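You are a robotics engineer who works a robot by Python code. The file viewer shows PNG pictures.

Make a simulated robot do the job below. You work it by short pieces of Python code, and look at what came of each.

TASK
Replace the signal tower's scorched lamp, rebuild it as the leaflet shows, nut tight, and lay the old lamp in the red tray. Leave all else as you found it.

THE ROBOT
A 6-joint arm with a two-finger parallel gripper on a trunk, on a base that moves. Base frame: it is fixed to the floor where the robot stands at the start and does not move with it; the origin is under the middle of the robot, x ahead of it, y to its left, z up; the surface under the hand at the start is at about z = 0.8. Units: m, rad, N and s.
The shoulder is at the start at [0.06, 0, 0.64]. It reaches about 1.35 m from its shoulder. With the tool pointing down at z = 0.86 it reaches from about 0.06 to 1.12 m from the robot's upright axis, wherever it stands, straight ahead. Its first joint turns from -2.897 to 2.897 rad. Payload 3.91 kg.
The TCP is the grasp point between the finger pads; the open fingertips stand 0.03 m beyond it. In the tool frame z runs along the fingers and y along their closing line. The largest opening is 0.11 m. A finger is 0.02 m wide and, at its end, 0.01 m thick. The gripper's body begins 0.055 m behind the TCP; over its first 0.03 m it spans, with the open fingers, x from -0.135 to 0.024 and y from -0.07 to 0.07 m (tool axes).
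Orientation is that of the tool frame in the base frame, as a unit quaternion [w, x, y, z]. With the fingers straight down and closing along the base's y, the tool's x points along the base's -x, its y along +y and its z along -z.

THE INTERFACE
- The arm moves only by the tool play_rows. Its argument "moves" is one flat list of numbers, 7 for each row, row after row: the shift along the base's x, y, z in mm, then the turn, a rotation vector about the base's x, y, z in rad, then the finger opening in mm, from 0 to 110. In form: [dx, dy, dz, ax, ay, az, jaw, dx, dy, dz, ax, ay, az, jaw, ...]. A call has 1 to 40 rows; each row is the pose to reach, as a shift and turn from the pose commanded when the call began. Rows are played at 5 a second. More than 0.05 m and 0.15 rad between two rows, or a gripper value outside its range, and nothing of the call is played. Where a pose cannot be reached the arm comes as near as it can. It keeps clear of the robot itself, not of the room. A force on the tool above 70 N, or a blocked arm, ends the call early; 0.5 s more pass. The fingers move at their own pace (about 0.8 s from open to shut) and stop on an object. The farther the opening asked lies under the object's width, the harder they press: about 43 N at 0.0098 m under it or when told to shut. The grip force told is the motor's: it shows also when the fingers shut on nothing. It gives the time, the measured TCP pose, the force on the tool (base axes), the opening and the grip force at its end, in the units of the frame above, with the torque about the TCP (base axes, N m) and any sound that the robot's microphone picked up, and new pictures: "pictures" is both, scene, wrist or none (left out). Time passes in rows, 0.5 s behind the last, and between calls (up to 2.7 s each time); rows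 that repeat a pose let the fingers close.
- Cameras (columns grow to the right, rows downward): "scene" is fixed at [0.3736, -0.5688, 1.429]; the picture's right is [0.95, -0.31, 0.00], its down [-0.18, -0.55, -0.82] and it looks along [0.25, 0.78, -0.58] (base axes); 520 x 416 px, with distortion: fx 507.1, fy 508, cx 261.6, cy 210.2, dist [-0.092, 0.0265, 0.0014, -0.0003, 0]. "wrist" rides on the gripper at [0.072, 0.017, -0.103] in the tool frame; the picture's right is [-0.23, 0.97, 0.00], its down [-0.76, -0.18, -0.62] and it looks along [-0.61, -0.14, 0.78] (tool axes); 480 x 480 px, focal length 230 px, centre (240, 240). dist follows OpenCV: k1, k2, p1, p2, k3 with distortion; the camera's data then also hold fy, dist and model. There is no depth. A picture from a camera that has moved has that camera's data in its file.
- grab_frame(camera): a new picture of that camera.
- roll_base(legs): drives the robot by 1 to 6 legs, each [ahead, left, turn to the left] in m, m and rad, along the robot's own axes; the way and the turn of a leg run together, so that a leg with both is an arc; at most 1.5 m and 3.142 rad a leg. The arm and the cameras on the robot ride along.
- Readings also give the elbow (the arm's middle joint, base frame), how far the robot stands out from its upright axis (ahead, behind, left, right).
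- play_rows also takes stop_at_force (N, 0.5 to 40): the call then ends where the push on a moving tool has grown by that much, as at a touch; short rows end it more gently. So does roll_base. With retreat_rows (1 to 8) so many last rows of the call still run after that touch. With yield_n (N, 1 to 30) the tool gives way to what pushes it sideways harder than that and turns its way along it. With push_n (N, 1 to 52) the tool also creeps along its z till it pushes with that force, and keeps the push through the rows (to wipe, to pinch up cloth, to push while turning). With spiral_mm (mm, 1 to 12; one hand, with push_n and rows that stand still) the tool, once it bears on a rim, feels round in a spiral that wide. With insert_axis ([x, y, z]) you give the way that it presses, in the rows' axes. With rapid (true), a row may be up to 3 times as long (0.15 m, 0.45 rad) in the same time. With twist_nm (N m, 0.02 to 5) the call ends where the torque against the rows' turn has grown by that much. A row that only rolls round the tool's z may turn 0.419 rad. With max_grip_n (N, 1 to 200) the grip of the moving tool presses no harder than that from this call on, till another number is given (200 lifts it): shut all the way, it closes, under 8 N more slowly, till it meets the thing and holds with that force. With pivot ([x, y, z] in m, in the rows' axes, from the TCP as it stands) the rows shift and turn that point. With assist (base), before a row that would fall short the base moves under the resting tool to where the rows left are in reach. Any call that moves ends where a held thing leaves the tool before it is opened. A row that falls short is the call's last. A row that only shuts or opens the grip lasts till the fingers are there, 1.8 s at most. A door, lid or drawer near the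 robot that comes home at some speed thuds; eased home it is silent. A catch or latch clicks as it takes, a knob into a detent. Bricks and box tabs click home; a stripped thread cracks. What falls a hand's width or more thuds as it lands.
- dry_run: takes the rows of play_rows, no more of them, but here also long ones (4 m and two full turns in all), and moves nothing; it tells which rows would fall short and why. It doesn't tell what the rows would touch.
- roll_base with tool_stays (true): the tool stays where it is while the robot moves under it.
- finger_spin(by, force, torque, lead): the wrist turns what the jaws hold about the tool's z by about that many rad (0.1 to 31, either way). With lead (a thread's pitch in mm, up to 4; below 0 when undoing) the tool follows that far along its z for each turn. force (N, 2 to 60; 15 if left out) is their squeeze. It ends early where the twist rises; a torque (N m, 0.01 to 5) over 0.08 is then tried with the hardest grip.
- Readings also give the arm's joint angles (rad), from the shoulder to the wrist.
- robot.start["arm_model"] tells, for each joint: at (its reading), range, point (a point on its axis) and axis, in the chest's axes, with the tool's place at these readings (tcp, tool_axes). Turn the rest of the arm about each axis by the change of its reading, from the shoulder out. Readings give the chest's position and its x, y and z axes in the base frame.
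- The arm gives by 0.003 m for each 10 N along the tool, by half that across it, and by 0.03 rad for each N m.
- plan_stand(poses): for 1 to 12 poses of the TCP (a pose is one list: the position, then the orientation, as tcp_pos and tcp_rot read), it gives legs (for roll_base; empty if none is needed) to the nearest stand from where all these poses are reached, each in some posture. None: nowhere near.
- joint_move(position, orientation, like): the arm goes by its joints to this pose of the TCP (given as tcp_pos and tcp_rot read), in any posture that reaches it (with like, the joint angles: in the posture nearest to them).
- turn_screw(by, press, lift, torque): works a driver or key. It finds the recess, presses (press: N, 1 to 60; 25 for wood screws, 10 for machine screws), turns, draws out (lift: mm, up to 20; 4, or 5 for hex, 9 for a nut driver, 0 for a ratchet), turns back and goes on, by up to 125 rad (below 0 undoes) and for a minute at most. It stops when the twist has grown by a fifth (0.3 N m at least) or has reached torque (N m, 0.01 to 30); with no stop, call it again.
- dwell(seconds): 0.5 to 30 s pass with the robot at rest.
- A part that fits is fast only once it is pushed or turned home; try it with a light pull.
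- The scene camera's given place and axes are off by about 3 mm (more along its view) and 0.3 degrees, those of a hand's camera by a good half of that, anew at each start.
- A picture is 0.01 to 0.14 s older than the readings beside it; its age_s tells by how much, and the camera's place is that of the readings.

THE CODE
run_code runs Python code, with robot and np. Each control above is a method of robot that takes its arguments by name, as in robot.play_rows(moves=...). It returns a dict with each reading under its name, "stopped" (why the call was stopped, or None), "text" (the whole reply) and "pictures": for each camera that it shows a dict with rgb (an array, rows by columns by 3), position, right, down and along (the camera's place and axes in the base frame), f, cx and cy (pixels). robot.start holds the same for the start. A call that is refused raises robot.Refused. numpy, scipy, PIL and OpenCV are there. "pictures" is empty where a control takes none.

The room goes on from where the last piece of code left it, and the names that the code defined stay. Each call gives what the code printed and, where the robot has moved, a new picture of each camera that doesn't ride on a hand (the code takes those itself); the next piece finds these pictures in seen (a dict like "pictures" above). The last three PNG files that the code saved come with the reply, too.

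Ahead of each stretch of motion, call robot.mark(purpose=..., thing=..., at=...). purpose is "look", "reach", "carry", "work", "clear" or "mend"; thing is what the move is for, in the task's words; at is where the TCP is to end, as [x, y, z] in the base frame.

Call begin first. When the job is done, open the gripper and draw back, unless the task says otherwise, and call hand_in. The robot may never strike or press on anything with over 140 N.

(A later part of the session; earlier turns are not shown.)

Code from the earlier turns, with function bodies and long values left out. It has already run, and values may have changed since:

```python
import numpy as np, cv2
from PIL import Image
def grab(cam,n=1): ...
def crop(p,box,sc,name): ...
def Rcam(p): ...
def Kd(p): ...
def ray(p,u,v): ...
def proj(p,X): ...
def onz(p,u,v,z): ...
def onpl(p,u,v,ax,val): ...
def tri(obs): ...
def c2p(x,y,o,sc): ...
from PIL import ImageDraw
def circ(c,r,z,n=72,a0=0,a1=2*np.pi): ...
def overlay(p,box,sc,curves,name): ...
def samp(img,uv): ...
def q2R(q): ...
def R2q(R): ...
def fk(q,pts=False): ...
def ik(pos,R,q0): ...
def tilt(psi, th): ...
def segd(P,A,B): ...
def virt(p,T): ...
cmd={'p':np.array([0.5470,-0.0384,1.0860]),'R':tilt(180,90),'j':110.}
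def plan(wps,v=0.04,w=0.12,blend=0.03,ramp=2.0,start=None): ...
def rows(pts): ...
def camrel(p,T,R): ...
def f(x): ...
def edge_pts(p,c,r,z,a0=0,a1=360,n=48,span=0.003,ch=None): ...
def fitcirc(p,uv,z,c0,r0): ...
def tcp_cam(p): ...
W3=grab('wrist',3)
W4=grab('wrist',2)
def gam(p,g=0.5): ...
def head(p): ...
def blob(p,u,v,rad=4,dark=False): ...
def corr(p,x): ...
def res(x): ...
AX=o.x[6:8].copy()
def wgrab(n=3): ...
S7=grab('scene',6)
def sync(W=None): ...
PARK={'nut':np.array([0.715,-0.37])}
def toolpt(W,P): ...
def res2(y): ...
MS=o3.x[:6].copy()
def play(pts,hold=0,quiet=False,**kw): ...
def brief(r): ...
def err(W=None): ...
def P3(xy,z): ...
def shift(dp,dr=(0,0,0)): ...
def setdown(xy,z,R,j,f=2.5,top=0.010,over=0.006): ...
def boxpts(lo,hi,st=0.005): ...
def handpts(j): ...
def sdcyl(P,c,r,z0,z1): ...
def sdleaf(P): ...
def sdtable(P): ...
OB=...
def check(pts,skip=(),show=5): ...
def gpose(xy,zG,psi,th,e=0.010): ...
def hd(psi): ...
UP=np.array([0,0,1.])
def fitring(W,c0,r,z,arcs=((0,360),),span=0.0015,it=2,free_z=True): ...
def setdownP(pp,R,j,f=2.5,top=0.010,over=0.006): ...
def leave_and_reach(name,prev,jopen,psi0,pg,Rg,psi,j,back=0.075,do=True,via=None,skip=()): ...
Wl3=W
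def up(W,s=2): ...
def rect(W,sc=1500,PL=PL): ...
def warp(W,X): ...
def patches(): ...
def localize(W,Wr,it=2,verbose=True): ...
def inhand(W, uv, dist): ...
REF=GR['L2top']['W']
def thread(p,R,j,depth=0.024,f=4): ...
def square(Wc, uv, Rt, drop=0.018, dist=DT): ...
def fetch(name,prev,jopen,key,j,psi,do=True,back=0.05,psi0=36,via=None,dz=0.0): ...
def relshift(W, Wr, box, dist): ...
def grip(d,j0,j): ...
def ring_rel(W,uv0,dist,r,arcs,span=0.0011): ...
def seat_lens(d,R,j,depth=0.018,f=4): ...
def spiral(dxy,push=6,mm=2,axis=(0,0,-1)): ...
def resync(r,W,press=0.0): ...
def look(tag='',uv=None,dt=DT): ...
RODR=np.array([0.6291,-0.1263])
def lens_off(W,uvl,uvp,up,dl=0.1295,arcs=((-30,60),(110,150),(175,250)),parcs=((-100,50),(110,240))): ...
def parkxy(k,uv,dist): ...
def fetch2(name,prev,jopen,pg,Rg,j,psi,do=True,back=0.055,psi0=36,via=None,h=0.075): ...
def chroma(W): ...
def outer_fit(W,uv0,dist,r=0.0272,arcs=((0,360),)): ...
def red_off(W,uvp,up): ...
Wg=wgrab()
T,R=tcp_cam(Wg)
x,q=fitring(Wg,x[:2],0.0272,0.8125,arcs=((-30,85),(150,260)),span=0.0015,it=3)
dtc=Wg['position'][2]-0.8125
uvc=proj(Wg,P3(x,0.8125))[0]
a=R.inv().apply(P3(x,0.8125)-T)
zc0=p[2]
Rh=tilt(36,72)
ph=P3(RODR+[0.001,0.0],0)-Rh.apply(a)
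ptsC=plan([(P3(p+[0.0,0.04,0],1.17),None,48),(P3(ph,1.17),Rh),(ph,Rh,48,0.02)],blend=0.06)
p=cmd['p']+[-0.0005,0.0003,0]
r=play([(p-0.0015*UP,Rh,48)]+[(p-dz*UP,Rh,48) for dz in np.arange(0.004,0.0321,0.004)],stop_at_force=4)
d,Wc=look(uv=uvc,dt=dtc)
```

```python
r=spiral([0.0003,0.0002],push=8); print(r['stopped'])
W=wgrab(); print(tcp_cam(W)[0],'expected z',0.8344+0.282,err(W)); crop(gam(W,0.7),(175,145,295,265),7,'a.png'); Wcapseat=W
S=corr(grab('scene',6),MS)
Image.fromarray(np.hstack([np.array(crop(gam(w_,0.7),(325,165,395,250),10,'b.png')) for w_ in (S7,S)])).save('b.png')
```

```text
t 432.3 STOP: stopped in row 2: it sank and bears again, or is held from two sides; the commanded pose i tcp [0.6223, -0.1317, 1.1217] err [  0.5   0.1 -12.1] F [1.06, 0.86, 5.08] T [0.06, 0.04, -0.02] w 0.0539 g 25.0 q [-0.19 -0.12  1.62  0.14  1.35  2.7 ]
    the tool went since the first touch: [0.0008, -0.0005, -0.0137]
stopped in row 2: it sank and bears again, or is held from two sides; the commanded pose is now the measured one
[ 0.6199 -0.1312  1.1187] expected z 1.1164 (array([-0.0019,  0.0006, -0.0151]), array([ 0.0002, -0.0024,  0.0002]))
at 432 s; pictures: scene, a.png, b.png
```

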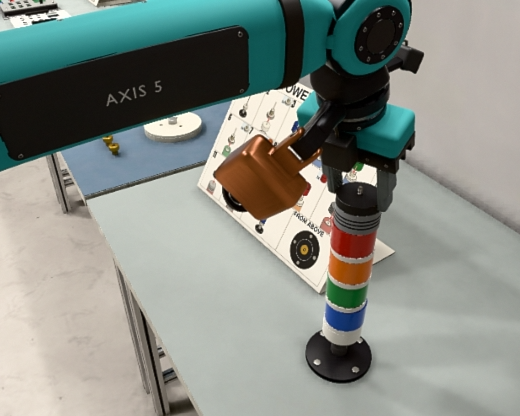

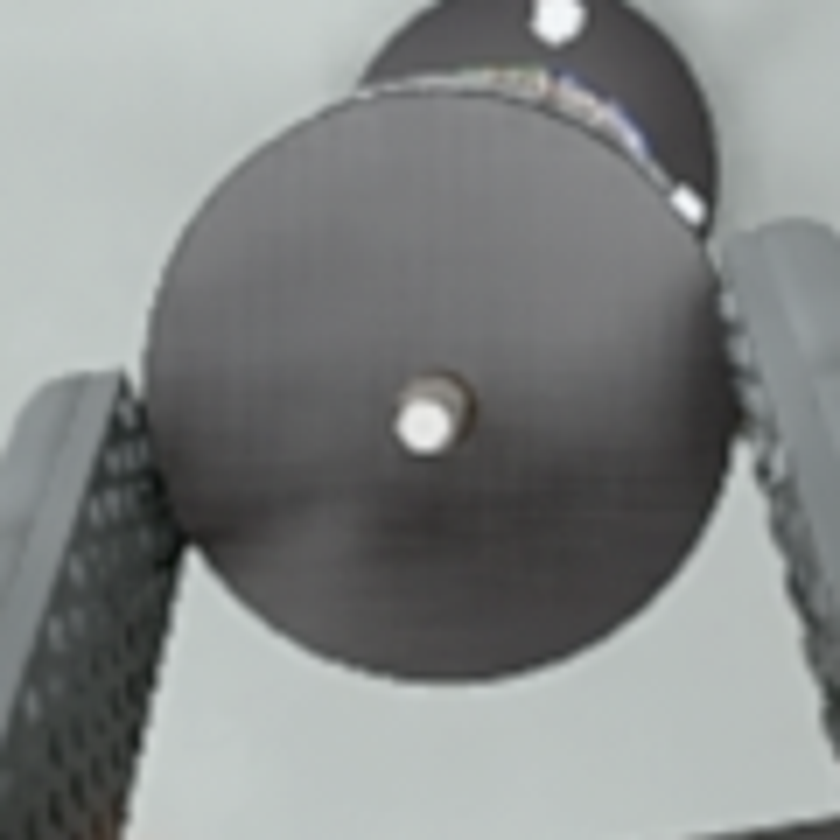

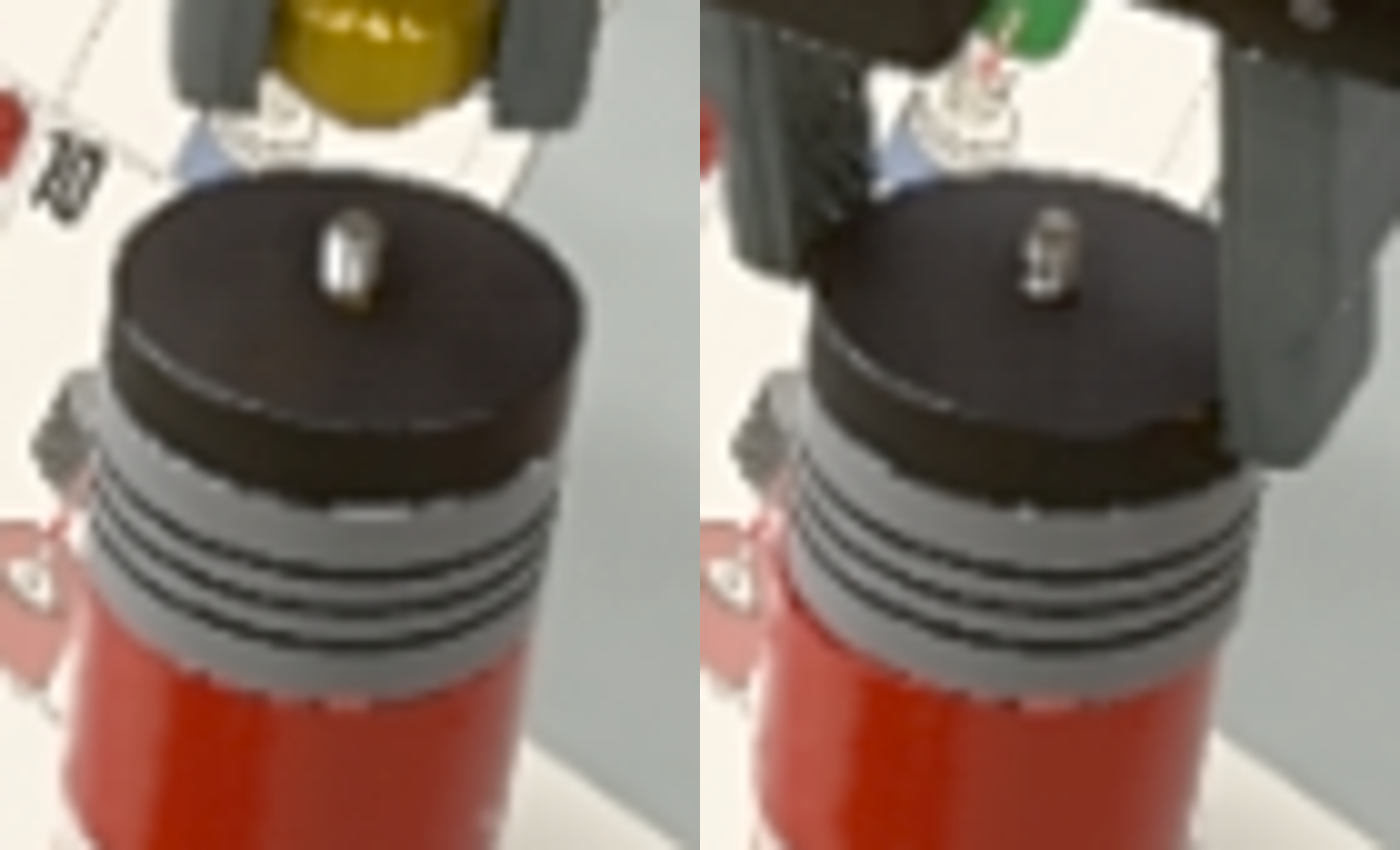

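```python
resync(r,W,0.001)
OB['stack']=(AX,0.0275,0.8,1.095)
xn=[]
for w_ in (PARK['cap']['W'],PARK['red']['W'],Wl3):
    uv=proj(w_,P3(PARK['nut'],0.819))[0]
    if 8<uv[0]<472: q=blob(w_,*uv,5 if w_ is not Wl3 else 3,True); xn.append(onz(w_,*q,0.819)); print(xn[-1])
xyn=np.mean(xn,0)[:2]
Rn=tilt(95,90); pg=P3(xyn,0.8345)
w=[(cmd['p']+0.045*UP,None,70),(P3((0.67,-0.27),1.16),tilt(62,84),55),(P3(xyn,0.97),Rn,46),(pg+0.03*UP,Rn,44),(pg,Rn,42,0.025)]
pts=plan(w,blend=0.05,start=dict(cmd,j=70.)); check(pts,show=6)
robot.mark(purpose='clear',thing='cap',at=list(w[0][0]))
play([(cmd['p'],cmd['R'],70)],quiet=True)
robot.mark(purpose='reach',thing="signal tower's nut",at=list(pg))
r=play(pts)
W=wgrab(); e=err(W); print(e)
uv=blob(W,237,212,6,True); c=onz(W,*uv,0.819); print(uv,c); d=c[:2]-tcp_cam(W)[0][:2]; print(d)
overlay(W,(190,165,290,265),9,[circ(c,0.0128,0.819)],'a.png')
S=corr(grab('scene',6),MS)
Image.fromarray(np.hstack([np.array(crop(gam(w_,0.8),(300,165,395,300),8,'b.png')) for w_ in (S7,S)])).save('b.png')
```

```text
[ 0.7131 -0.3714  0.819 ]
[ 0.7143 -0.3717  0.819 ]
[ 0.716  -0.3697  0.819 ]
17 rows; q [-0.2  -0.12  0.    1.41  0.    1.16  1.33] [0.15 0.16 0.   1.82 0.14 1.65 2.7 ]
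   [(('fing', 'table'), 3, 16), (('fing', 'nut'), 8, 16), (('fing', 'stack'), 8, 0), (('fing', 'rod'), 31, 2), (('body', 'nut'), 70, 16), (('body', 'rod'), 80, 0)]
t 436.9  tcp [0.7182, -0.3732, 0.8342] err [ 3.7 -2.2 -0.3] F [0.6, 0.1, 0.4] T [0.0, -0.02, -0.01] w 0.0421 g 0.2 q [0.16 0.16 1.82 0.   1.16 1.33]
(array([ 0.001 , -0.0033, -0.0001]), array([0.0035, 0.0019, 0.0008]))
(np.float64(236.1727162734423), np.float64(210.77124924379916)) [ 0.7149 -0.3724  0.819 ]
[-0.0005  0.0019]
at 437 s; pictures: scene, a.png, b.png
```

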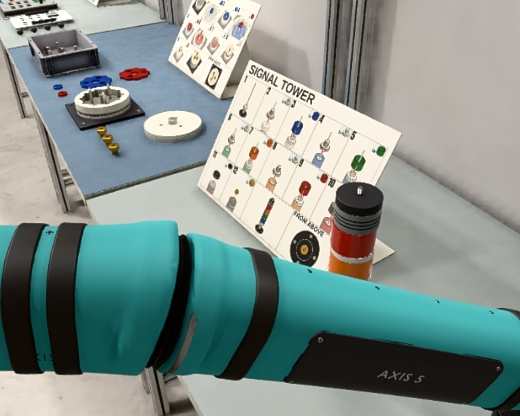

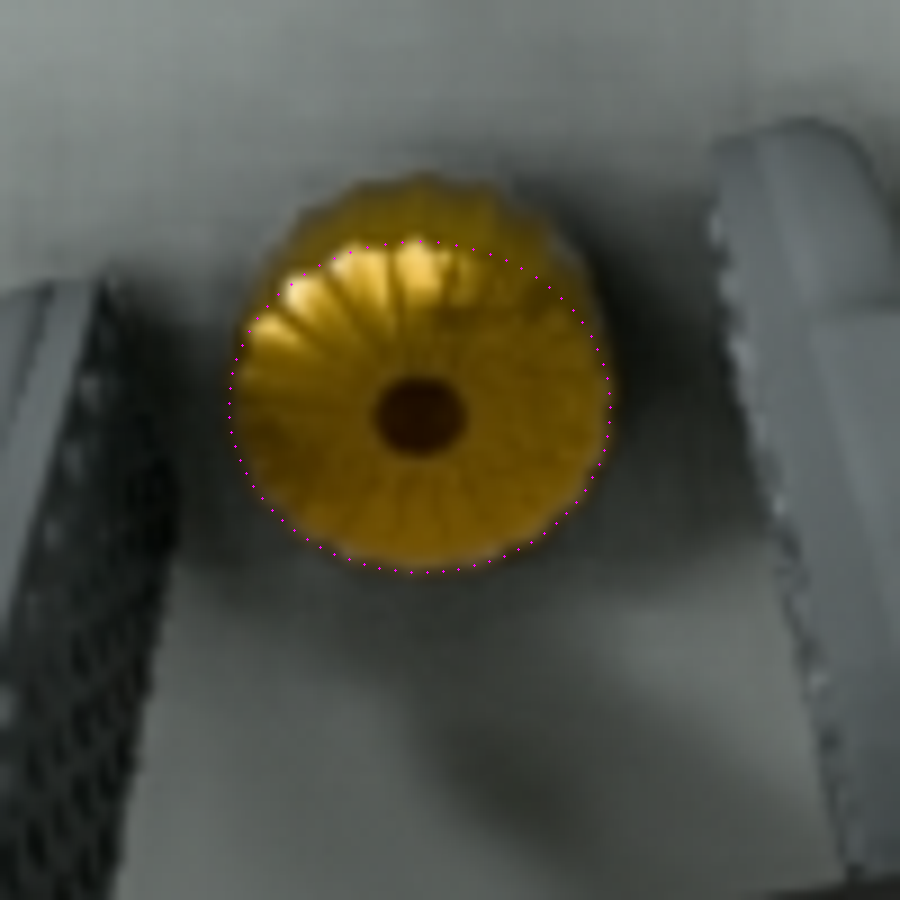

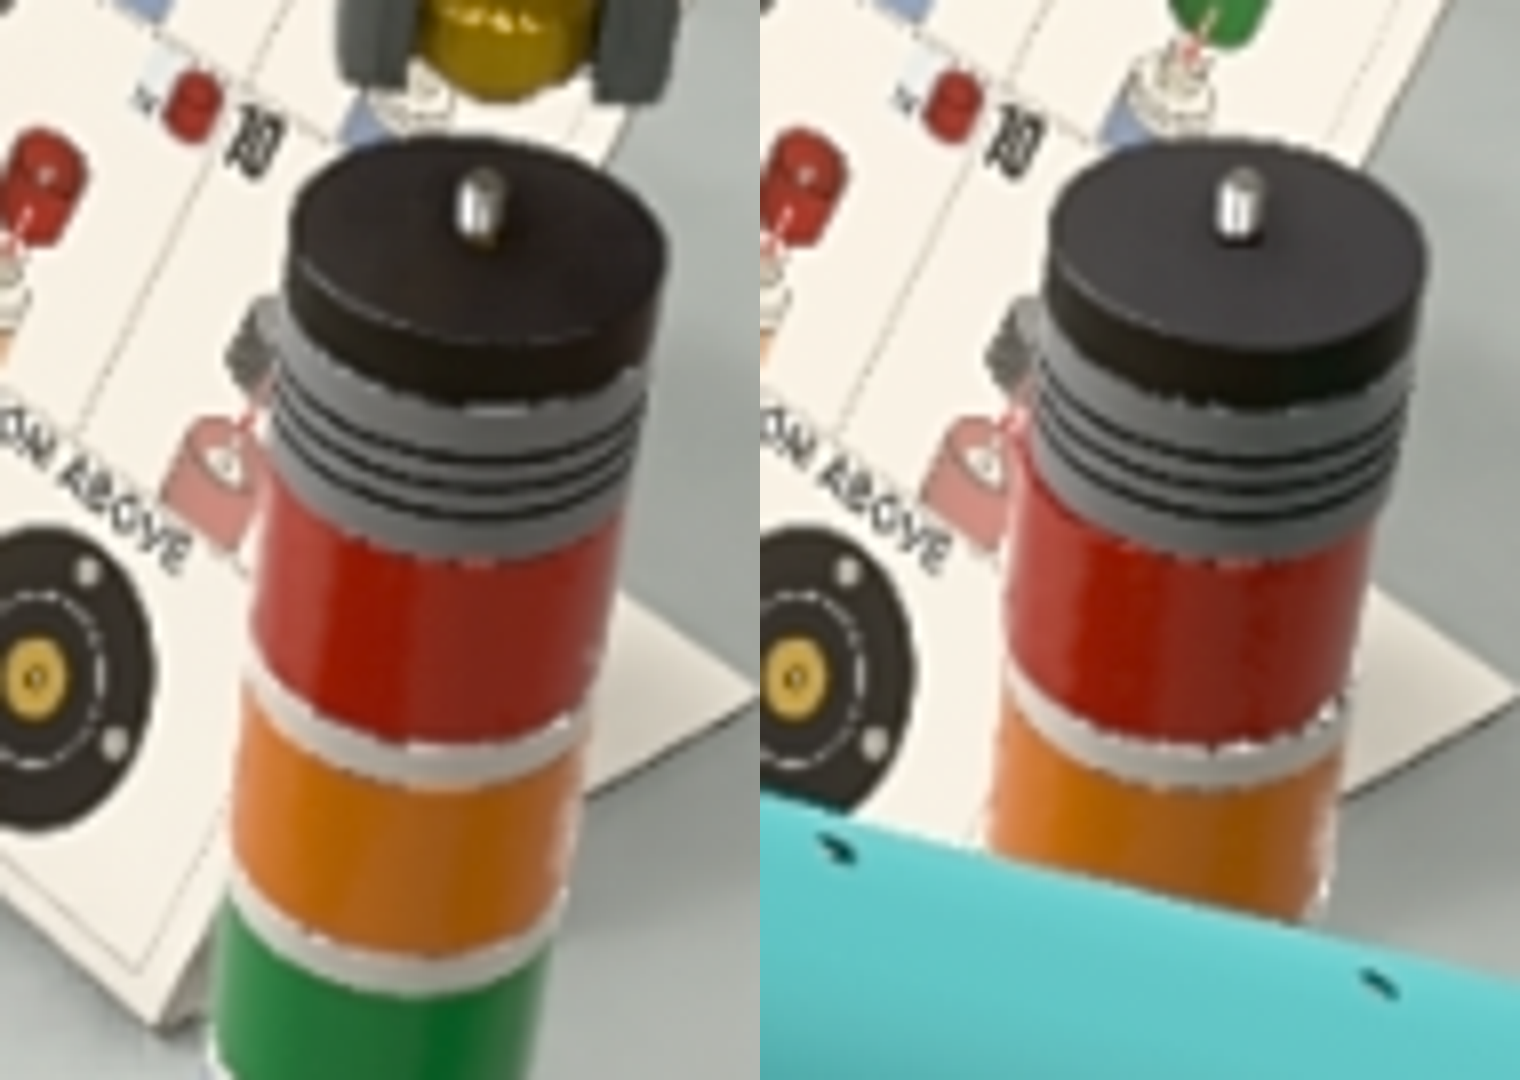

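```python
shift((0.001,-0.0022,0))
r=grip(d*0.75,34,19); Wg=wgrab(); T,R=tcp_cam(Wg)
uvn=np.array(blob(Wg,237,212,6,True)); dtn=Wg['position'][2]-0.819; a=R.inv().apply(inhand(Wg,uvn,dtn)-T); print(uvn,dtn,T,a*1000)
p=cmd['p'].copy(); zn0=p[2]
Rn=tilt(125,90); ph=P3(AX,zn0+0.304+0.014)
del OB['nut']
ptsC=plan([(P3(p+[-0.02,0.05,0],1.17),tilt(110,90),19),(P3(ph,1.175),Rn),(ph,Rn,19,0.02)],blend=0.06); check(ptsC,show=5); print(ph)
```

```text
t 438.0  tcp [0.7168, -0.3702, 0.8348] err [1.7 1.5 0.3] F [-0.15, 0.41, 0.31] T [0.01, -0.02, -0.02] w 0.0242 g 22.1 q [0.16 0.16 1.82 0.   1.16 1.33]
[237.0693 210.8942] 0.11973007642634126 [ 0.7154 -0.3724  0.8335] [ 2.1567  0.3166 14.5334]
17 rows; q [-0.25  0.01  0.    1.31  0.    1.17  1.15] [0.15 0.16 0.   1.81 0.   1.76 1.32]
   [(('fing', 'table'), 13, 0), (('fing', 'rod'), 19, 16), (('fing', 'stack'), 28, 16), (('body', 'table'), 98, 0), (('cop', 'table'), 99, 0)]
[ 0.6298 -0.1257  1.1525]
at 438 s; pictures: scene
```

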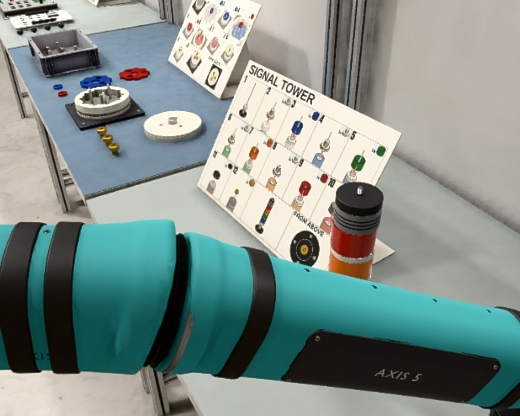

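```python
robot.mark(purpose='mend',thing="signal tower's nut",at=list(cmd['p']))
p=cmd['p']+np.r_[R.apply([a[0],a[1],0])[:2],0]*0.95
r=play([(cmd['p'],cmd['R'],33),(p,cmd['R'],33)],quiet=True)
Wg=wgrab(); T,R=tcp_cam(Wg); uvn=np.array(blob(Wg,237,213,6,True)); a=R.inv().apply(inhand(Wg,uvn,0.120)-T); print(uvn,a*1000)
if abs(a[0])<0.0008:
    r=play([(p,cmd['R'],19)],hold=1)
    Wg=wgrab(); T,R=tcp_cam(Wg); uvn=np.array(blob(Wg,237,213,6,True)); a=R.inv().apply(inhand(Wg,uvn,0.120)-T); print(uvn,T,a*1000)
crop(Wg,(190,165,290,265),9,'a.png')
```

```text
[237.2061 213.0448] [ 0.5484  0.0122 14.7421]
t 439.8  tcp [0.7171, -0.3685, 0.8348] err [1.9 1.2 0.3] F [0.17, -0.05, 0.05] T [0.03, 0.0, -0.01] w 0.0243 g 21.1 q [0.15 0.16 1.82 0.   1.16 1.33]
[237.642  213.0212] [ 0.7156 -0.3713  0.8342] [ 0.5311  0.2802 14.696 ]
at 440 s; pictures: scene, a.png
```

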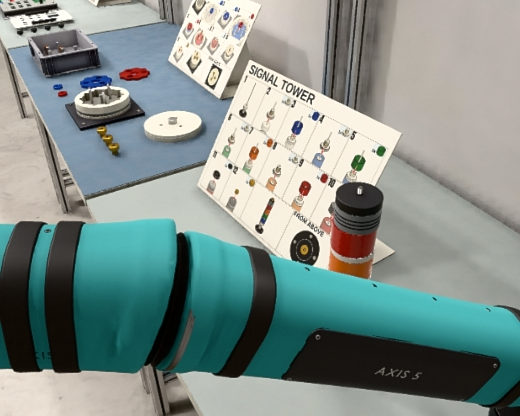

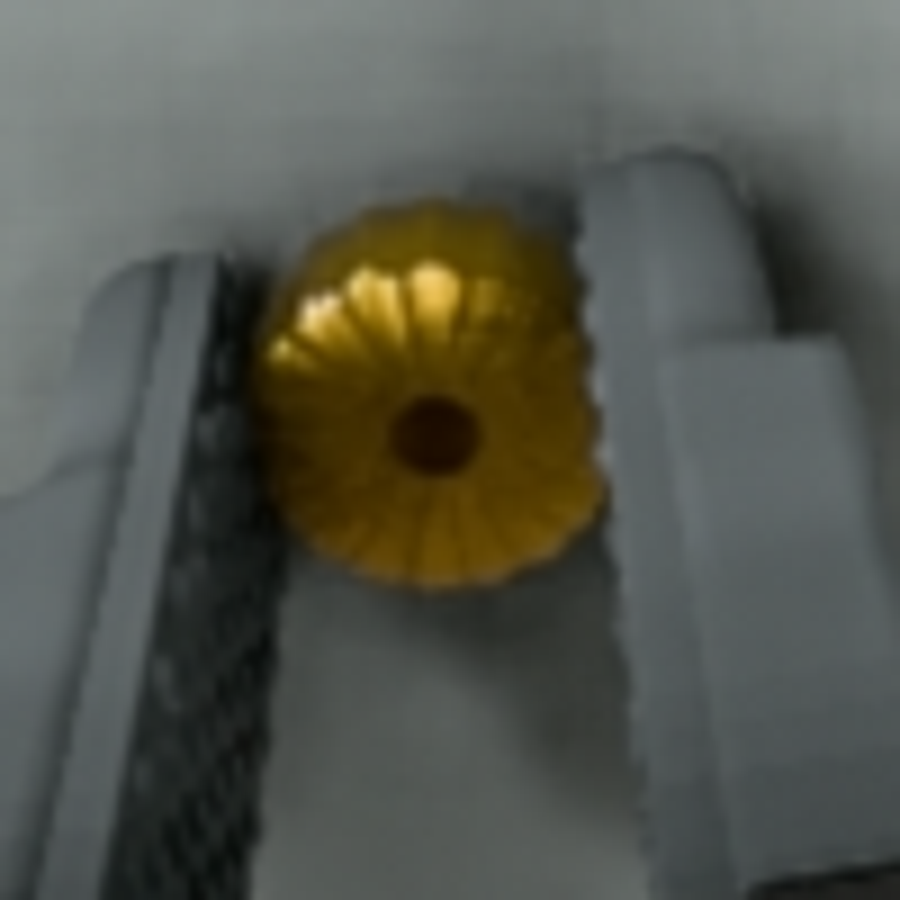

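```python
p=cmd['p'].copy()
Rn=tilt(125,90); ph=P3(AX,zn0+0.304+0.014)
ptsC=plan([(P3(p[:2]+[-0.02,0.05],1.17),tilt(110,90),19),(P3(ph,1.175),Rn),(ph,Rn,19,0.02)],blend=0.06)
print(OB)
check(ptsC)
for q in ptsC: print(q[0].round(4))
d=robot.dry_run(moves=rows(ptsC)); print(d['text'])
Wn0=wgrab(3); Image.fromarray(Wn0['rgb']).resize((960,960)).save('w.png')
```

```text
{'rod': (array([ 0.6298, -0.1257]), 0.003, 0.88, 1.105), 'stack': (array([ 0.6298, -0.1257]), 0.0275, 0.8, 1.095), 'plate': (array([ 0.6298, -0.1257]), 0.051, 0.8, 0.813), 'tray0_0': (array([ 0.896, -0.326]), 0.004, 0.8, 0.832), 'tray0_1': (array([ 0.9053, -0.3246]), 0.004, 0.8, 0.832), 'tray0_2': (array([ 0.9147, -0.3232]), 0.004, 0.8, 0.832), 'tray0_3': (array([ 0.924 , -0.3217]), 0.004, 0.8, 0.832), 'tray0_4': (array([ 0.9333, -0.3203]), 0.004, 0.8, 0.832), 'tray0_5': (array([ 0.9427, -0.3189]), 0.004, 0.8, 0.832), 'tray0_6': (array([ 0.952 , -0.3175]), 0.004, 0.8, 0.832), 'tray0_7': (array([ 0.9613, -0.3161]), 0.004, 0.8, 0.832), 'tray0_8': (array([ 0.9707, -0.3147]), 0.004, 0.8, 0.832), 'tray0_9': (array([ 0.98  , -0.3133]), 0.004, 0.8, 0.832), 'tray0_10': (array([ 0.9893, -0.3118]), 0.004, 0.8, 0.832), 'tray0_11': (array([ 0.9987, -0.3104]), 0.004, 0.8, 0.832), 'tray1_0': (array([ 1.008, -0.309]), 0.004, 0.8, 0.832), 'tray1_1': (array([ 1.0097, -0.3212]), 0.004, 0.8, 0.832), 'tray1_2': (array([ 1.0115, -0.3335]), 0.004, 0.8, 0.832), 'tray1_3': (array([ 1.0132, -0.3458]), 0.004, 0.8, 0.832), 'tray1_4': (array([ 1.015, -0.358]), 0.004, 0.8, 0.832), 'tray1_5': (array([ 1.0168, -0.3703]), 0.004, 0.8, 0.832), 'tray1_6': (array([ 1.0185, -0.3825]), 0.004, 0.8, 0.832), 'tray1_7': (array([ 1.0202, -0.3947]), 0.004, 0.8, 0.832), 'tray1_8': (array([ 1.022, -0.407]), 0.004, 0.8, 0.832), 'tray1_9': (array([ 1.0237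, -0.4193]), 0.004, 0.8, 0.832), 'tray1_10': (array([ 1.0255, -0.4315]), 0.004, 0.8, 0.832), 'tray1_11': (array([ 1.0272, -0.4437]), 0.004, 0.8, 0.832), 'tray2_0': (array([ 1.029, -0.456]), 0.004, 0.8, 0.832), 'tray2_1': (array([ 1.0197, -0.4574]), 0.004, 0.8, 0.832), 'tray2_2': (array([ 1.0103, -0.4588]), 0.004, 0.8, 0.832), 'tray2_3': (array([ 1.001 , -0.4603]), 0.004, 0.8, 0.832), 'tray2_4': (array([ 0.9917, -0.4617]), 0.004, 0.8, 0.832), 'tray2_5': (array([ 0.9823, -0.4631]), 0.004, 0.8, 0.832), 'tray2_6': (array([ 0.973 , -0.4645]), 0.004, 0.8, 0.832), 'tray2_7': (array([ 0.9637, -0.4659]), 0.004, 0.8, 0.832), 'tray2_8': (array([ 0.9543, -0.4673]), 0.004, 0.8, 0.832), 'tray2_9': (array([ 0.945 , -0.4688]), 0.004, 0.8, 0.832), 'tray2_10': (array([ 0.9357, -0.4702]), 0.004, 0.8, 0.832), 'tray2_11': (array([ 0.9263, -0.4716]), 0.004, 0.8, 0.832), 'tray3_0': (array([ 0.917, -0.473]), 0.004, 0.8, 0.832), 'tray3_1': (array([ 0.9153, -0.4607]), 0.004, 0.8, 0.832), 'tray3_2': (array([ 0.9135, -0.4485]), 0.004, 0.8, 0.832), 'tray3_3': (array([ 0.9118, -0.4363]), 0.004, 0.8, 0.832), 'tray3_4': (array([ 0.91 , -0.424]), 0.004, 0.8, 0.832), 'tray3_5': (array([ 0.9083, -0.4117]), 0.004, 0.8, 0.832), 'tray3_6': (array([ 0.9065, -0.3995]), 0.004, 0.8, 0.832), 'tray3_7': (array([ 0.9048, -0.3872]), 0.004, 0.8, 0.832), 'tray3_8': (array([ 0.903, -0.375]), 0.004, 0.8, 0.832), 'tray3_9': (array([ 0.9013, -0.3628]), 0.004, 0.8, 0.832), 'tray3_10': (array([ 0.8995, -0.3505]), 0.004, 0.8, 0.832), 'tray3_11': (array([ 0.8978, -0.3383]), 0.004, 0.8, 0.832), 'old': (array([ 0.963 , -0.3915]), 0.0275, 0.8, 0.815), 'oldp': (array([ 0.963 , -0.3915]), 0.0125, 0.8, 0.842)}
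17 rows; q [-0.25  0.01  0.    1.31  0.    1.17  1.16] [0.15 0.16 0.   1.81 0.   1.76 1.33]
   [(('fing', 'table'), 13, 0), (('fing', 'rod'), 19, 16), (('fing', 'stack'), 28, 16), (('body', 'table'), 98, 0), (('cop', 'table'), 99, 0)]
[ 0.7147 -0.3683  0.8438]
[ 0.713  -0.3641  0.8717]
[ 0.7108 -0.3586  0.9089]
[ 0.7086 -0.353   0.9461]
[ 0.7063 -0.3475  0.9833]
[ 0.7041 -0.3419  1.0205]
[ 0.7019 -0.3364  1.0578]
[ 0.6997 -0.3309  1.095 ]
[ 0.6968 -0.3232  1.1317]
[ 0.6891 -0.3013  1.1606]
[ 0.6776 -0.2675  1.1712]
[ 0.6656 -0.2318  1.1723]
[ 0.6536 -0.1961  1.1732]
[ 0.6415 -0.1604  1.1741]
[ 0.6304 -0.1273  1.171 ]
[ 0.6298 -0.1257  1.1572]
[ 0.6298 -0.1257  1.1525]
every row is in reach
at 440 s; pictures: scene, w.png
```

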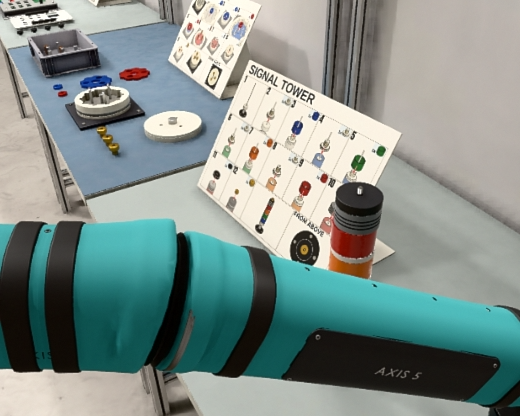

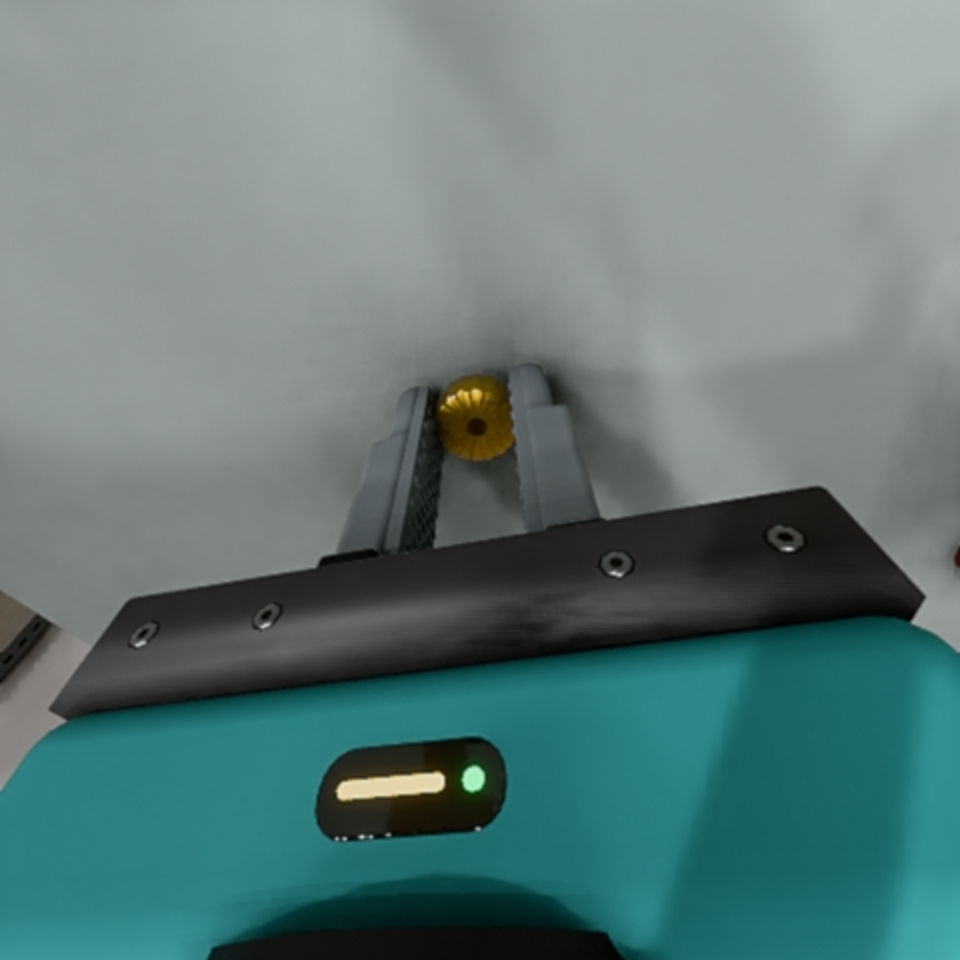

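```python
robot.mark(purpose='carry', thing="signal tower's nut", at=[float(AX[0]),float(AX[1]),1.132])
r=play(ptsC)
Wn1=wgrab(3)
print(err(Wn1))
crop(Wn1,(170,130,310,270),7,'w.png')
Sn1=corr(grab('scene',3),MS)
crop(Sn1,(315,110,405,230),8,'s.png')
```

```text
t 443.7  tcp [0.6308, -0.1232, 1.1536] err [1.  2.5 1.1] F [-0.3, 0.1, -1.0] T [0.01, -0.05, 0.01] w 0.0243 g 21.2 q [-0.25  0.01  1.41  0.    1.72  1.22]
(array([0.0004, 0.0006, 0.0005]), array([ 0.0037, -0.0027, -0.0033]))
at 444 s; pictures: scene, w.png, s.png
```

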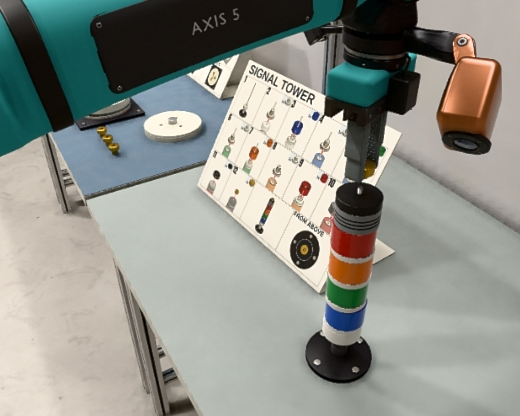

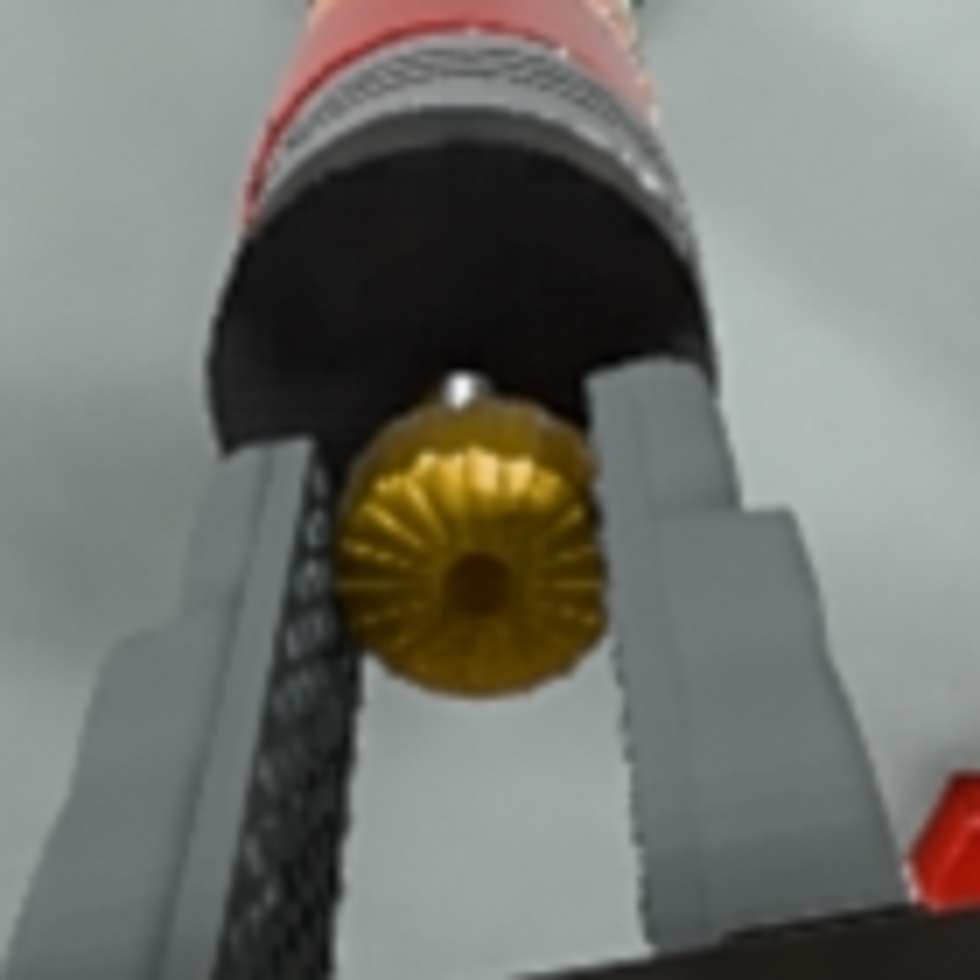

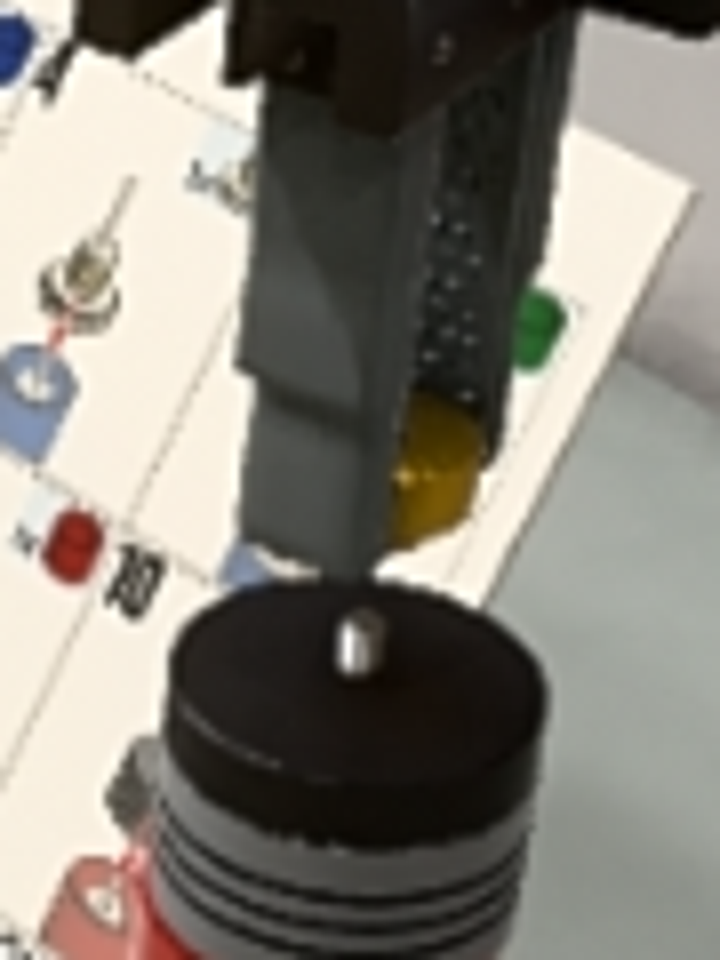

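```python
W=Wn1
uv=blob(W,237.6,213,4,True); print('hole',uv)
nh=inhand(W,uv,0.120); T,Rc=tcp_cam(W); print('nut',nh,'tcp',T)
# nut bottom point along tool z
zt=Rc.apply([0,0,1]); nb=nh+zt*0.017; print('nut bottom',nb)
G=dict(W); G['rgb']=gam(W,0.6) if not isinstance(gam(W,0.6),dict) else gam(W,0.6)['rgb']
overlay(G,(190,135,285,240),10,[circ(AX,0.0273,1.095),circ(AX,0.003,1.095,16),circ(AX,0.002,1.1045,12),circ(nb,0.003,nb[2],12),circ(nh,0.003,nh[2],12)],'w.png')
print(np.degrees(np.arctan2(*(W['position'][:2]-AX)[::-1])))
```

```text
hole (np.float64(237.5122031935137), np.float64(213.01646396955405))
nut [ 0.6301 -0.1245  1.1382] tcp [ 0.6302 -0.1251  1.153 ]
nut bottom [ 0.6302 -0.1244  1.1212]
110.48646808783258
at 444 s; pictures: w.png
```

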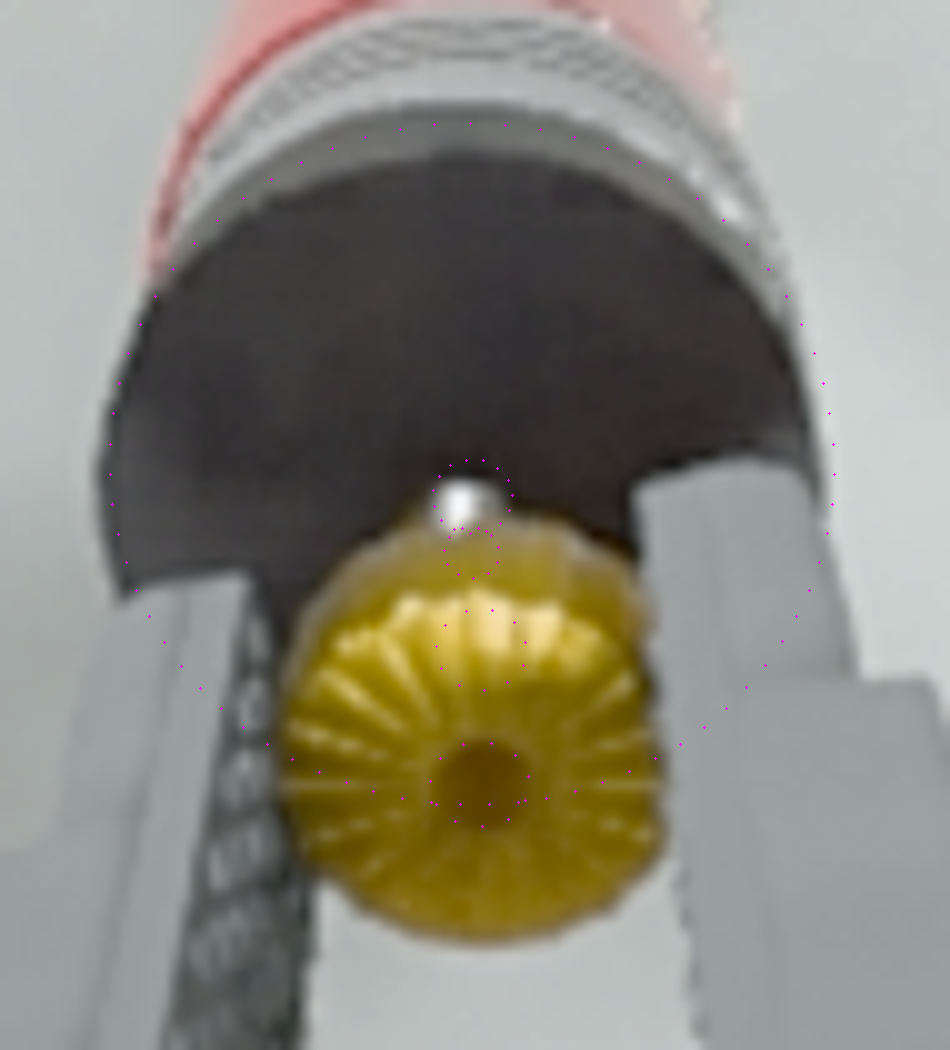

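```python
G=dict(W); G['rgb']=gam(W,0.5) if not isinstance(gam(W,0.5),dict) else gam(W,0.5)['rgb']
c=AX+np.array([-0.0005,-0.0018])
for z in (1.093,1.095,1.097):
    pts=[]
    for a0,a1 in [(20,45),(60,165),(180,210)]:
        pts.append(edge_pts(G,c,0.027,z,a0,a1,n=int((a1-a0)/4),span=0.0013))
    pts=np.vstack(pts); x,q=fitcirc(G,pts,z,c,0.027); print(z,x,q)
x,q=fitcirc(G,pts,1.095,c,0.027)
im=crop(G,(190,135,285,240),10,'w.png'); d=ImageDraw.Draw(im)
for u,v in pts:
    a,b=(u+.5-190)*10,(v+.5-135)*10; d.ellipse([a-2,b-2,a+2,b+2],fill=(0,255,0))
for cc in [circ(x,x[2],1.095),circ(x,0.003,1.095,16),circ(x,0.002,1.1045,12)]:
    for u,v in proj(W,cc):
        a,b=(u+.5-190)*10,(v+.5-135)*10; d.ellipse([a-1,b-1,a+1,b+1],fill=(255,0,255))
im.save('w.png')
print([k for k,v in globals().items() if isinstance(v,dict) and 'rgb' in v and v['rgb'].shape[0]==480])
for k in ['W3','W4']:
    print(k,tcp_cam(globals()[k])[0])
```

```text
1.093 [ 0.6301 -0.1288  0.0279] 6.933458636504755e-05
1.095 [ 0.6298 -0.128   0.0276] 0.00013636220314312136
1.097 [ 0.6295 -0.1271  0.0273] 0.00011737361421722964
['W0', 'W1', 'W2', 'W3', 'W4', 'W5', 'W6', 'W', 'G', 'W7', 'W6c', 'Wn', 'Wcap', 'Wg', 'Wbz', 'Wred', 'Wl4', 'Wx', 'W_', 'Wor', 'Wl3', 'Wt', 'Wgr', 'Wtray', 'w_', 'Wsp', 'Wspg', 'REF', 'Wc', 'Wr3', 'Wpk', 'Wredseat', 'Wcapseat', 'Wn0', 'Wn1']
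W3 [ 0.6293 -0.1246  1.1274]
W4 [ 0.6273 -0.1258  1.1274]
at 444 s; pictures: w.png
```

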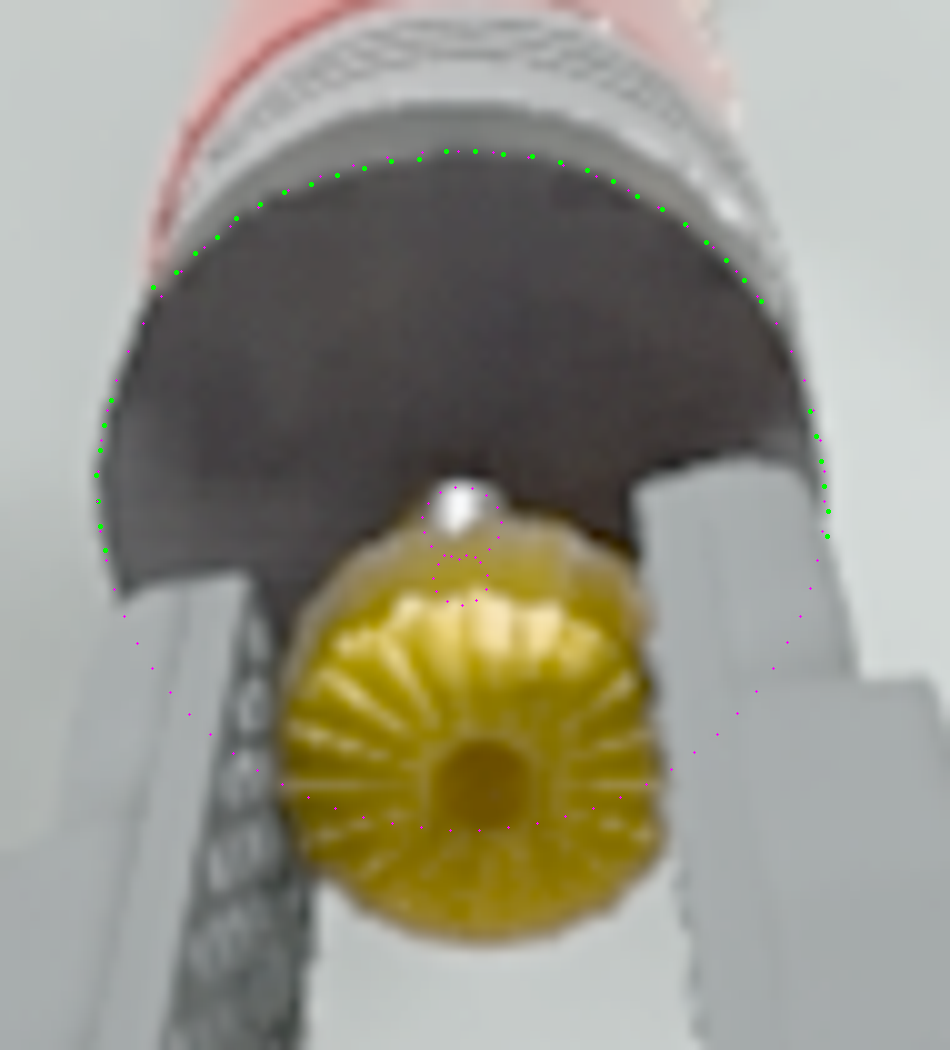

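```python
def capfit(W,z=1.095,c0=None,name=None,arcs=((-90,-65),(-50,55),(70,100))):
    G=dict(W); g_=gam(W,0.5); G['rgb']=g_ if not isinstance(g_,dict) else g_['rgb']
    c=np.array(c0 if c0 is not None else AX,float)
    az=np.degrees(np.arctan2(*(W['position'][:2]-c)[::-1]))
    for it in range(3):
        pts=np.vstack([edge_pts(G,c,0.0273,z,az+a0,az+a1,n=max(3,int((a1-a0)/4)),span=0.0013) for a0,a1 in arcs])
        x,q=fitcirc(G,pts,z,c,0.0273); c=x[:2]
    if name:
        u0,v0=proj(W,P3(c,z))[0].round().astype(int); box=(u0-55,v0-50,u0+55,v0+55)
        im=crop(G,box,9,name); d=ImageDraw.Draw(im)
        for u,v in pts:
            a,b=(u+.5-box[0])*9,(v+.5-box[1])*9; d.ellipse([a-2,b-2,a+2,b+2],fill=(0,255,0))
        for cc in [circ(x,x[2],z),circ(x,0.003,z,16),circ(x,0.003,z+0.017,12)]:
            for u,v in proj(W,cc):
                a,b=(u+.5-box[0])*9,(v+.5-box[1])*9; d.ellipse([a-1,b-1,a+1,b+1],fill=(255,0,255))
        im.save(name)
    return x,q
for k in ['W2','W3','W4','W5','W6','Wn','W7']:
    w=globals()[k]; T_,R_=tcp_cam(w); print(k,T_,R_.apply([0,0,1]),R_.apply([1,0,0]))
print(capfit(W3,c0=AX+[0,-0.001],name='a.png'))
print(capfit(W4,c0=AX+[-0.002,-0.001],name='b.png'))
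overlay(Sn1,(335,140,390,215),14,[circ(AX,0.0273,1.095),circ(AX,0.003,1.095,16),circ(AX,0.002,1.1045,12),circ(AX,0.0125,1.1193,36),circ(AX,0.0125,1.1363,36)],'s.png')
```

```text
W2 [ 0.6273 -0.1297  1.1726] [ 0.0015 -0.0048 -1.    ] [-0.5758  0.8176 -0.0048]
W3 [ 0.6293 -0.1246  1.1274] [-0.0053 -0.0052 -1.    ] [-0.577   0.8167 -0.0012]
W4 [ 0.6273 -0.1258  1.1274] [-0.0026 -0.0055 -1.    ] [-0.5774  0.8165 -0.003 ]
W5 [ 0.6312 -0.1248  1.1303] [ 0.0115  0.0081 -0.9999] [ 0.9679 -0.2511  0.0091]
W6 [ 0.63   -0.1279  1.1333] [ 0.0246  0.0078 -0.9997] [-0.4499 -0.8929 -0.018 ]
Wn [ 0.7145 -0.3737  0.8329] [ 0.0005 -0.0012 -1.    ] [-0.9673  0.2536 -0.0008]
W7 [ 0.6286 -0.1245  1.154 ] [ 0.0199  0.0061 -0.9998] [-0.4482 -0.8938 -0.0143]
(array([ 0.6281, -0.1254,  0.0274]), np.float64(0.00028832630409571583))
(array([ 0.6271, -0.1259,  0.0274]), np.float64(0.00017484670483476975))
at 444 s; pictures: a.png, b.png, s.png
```

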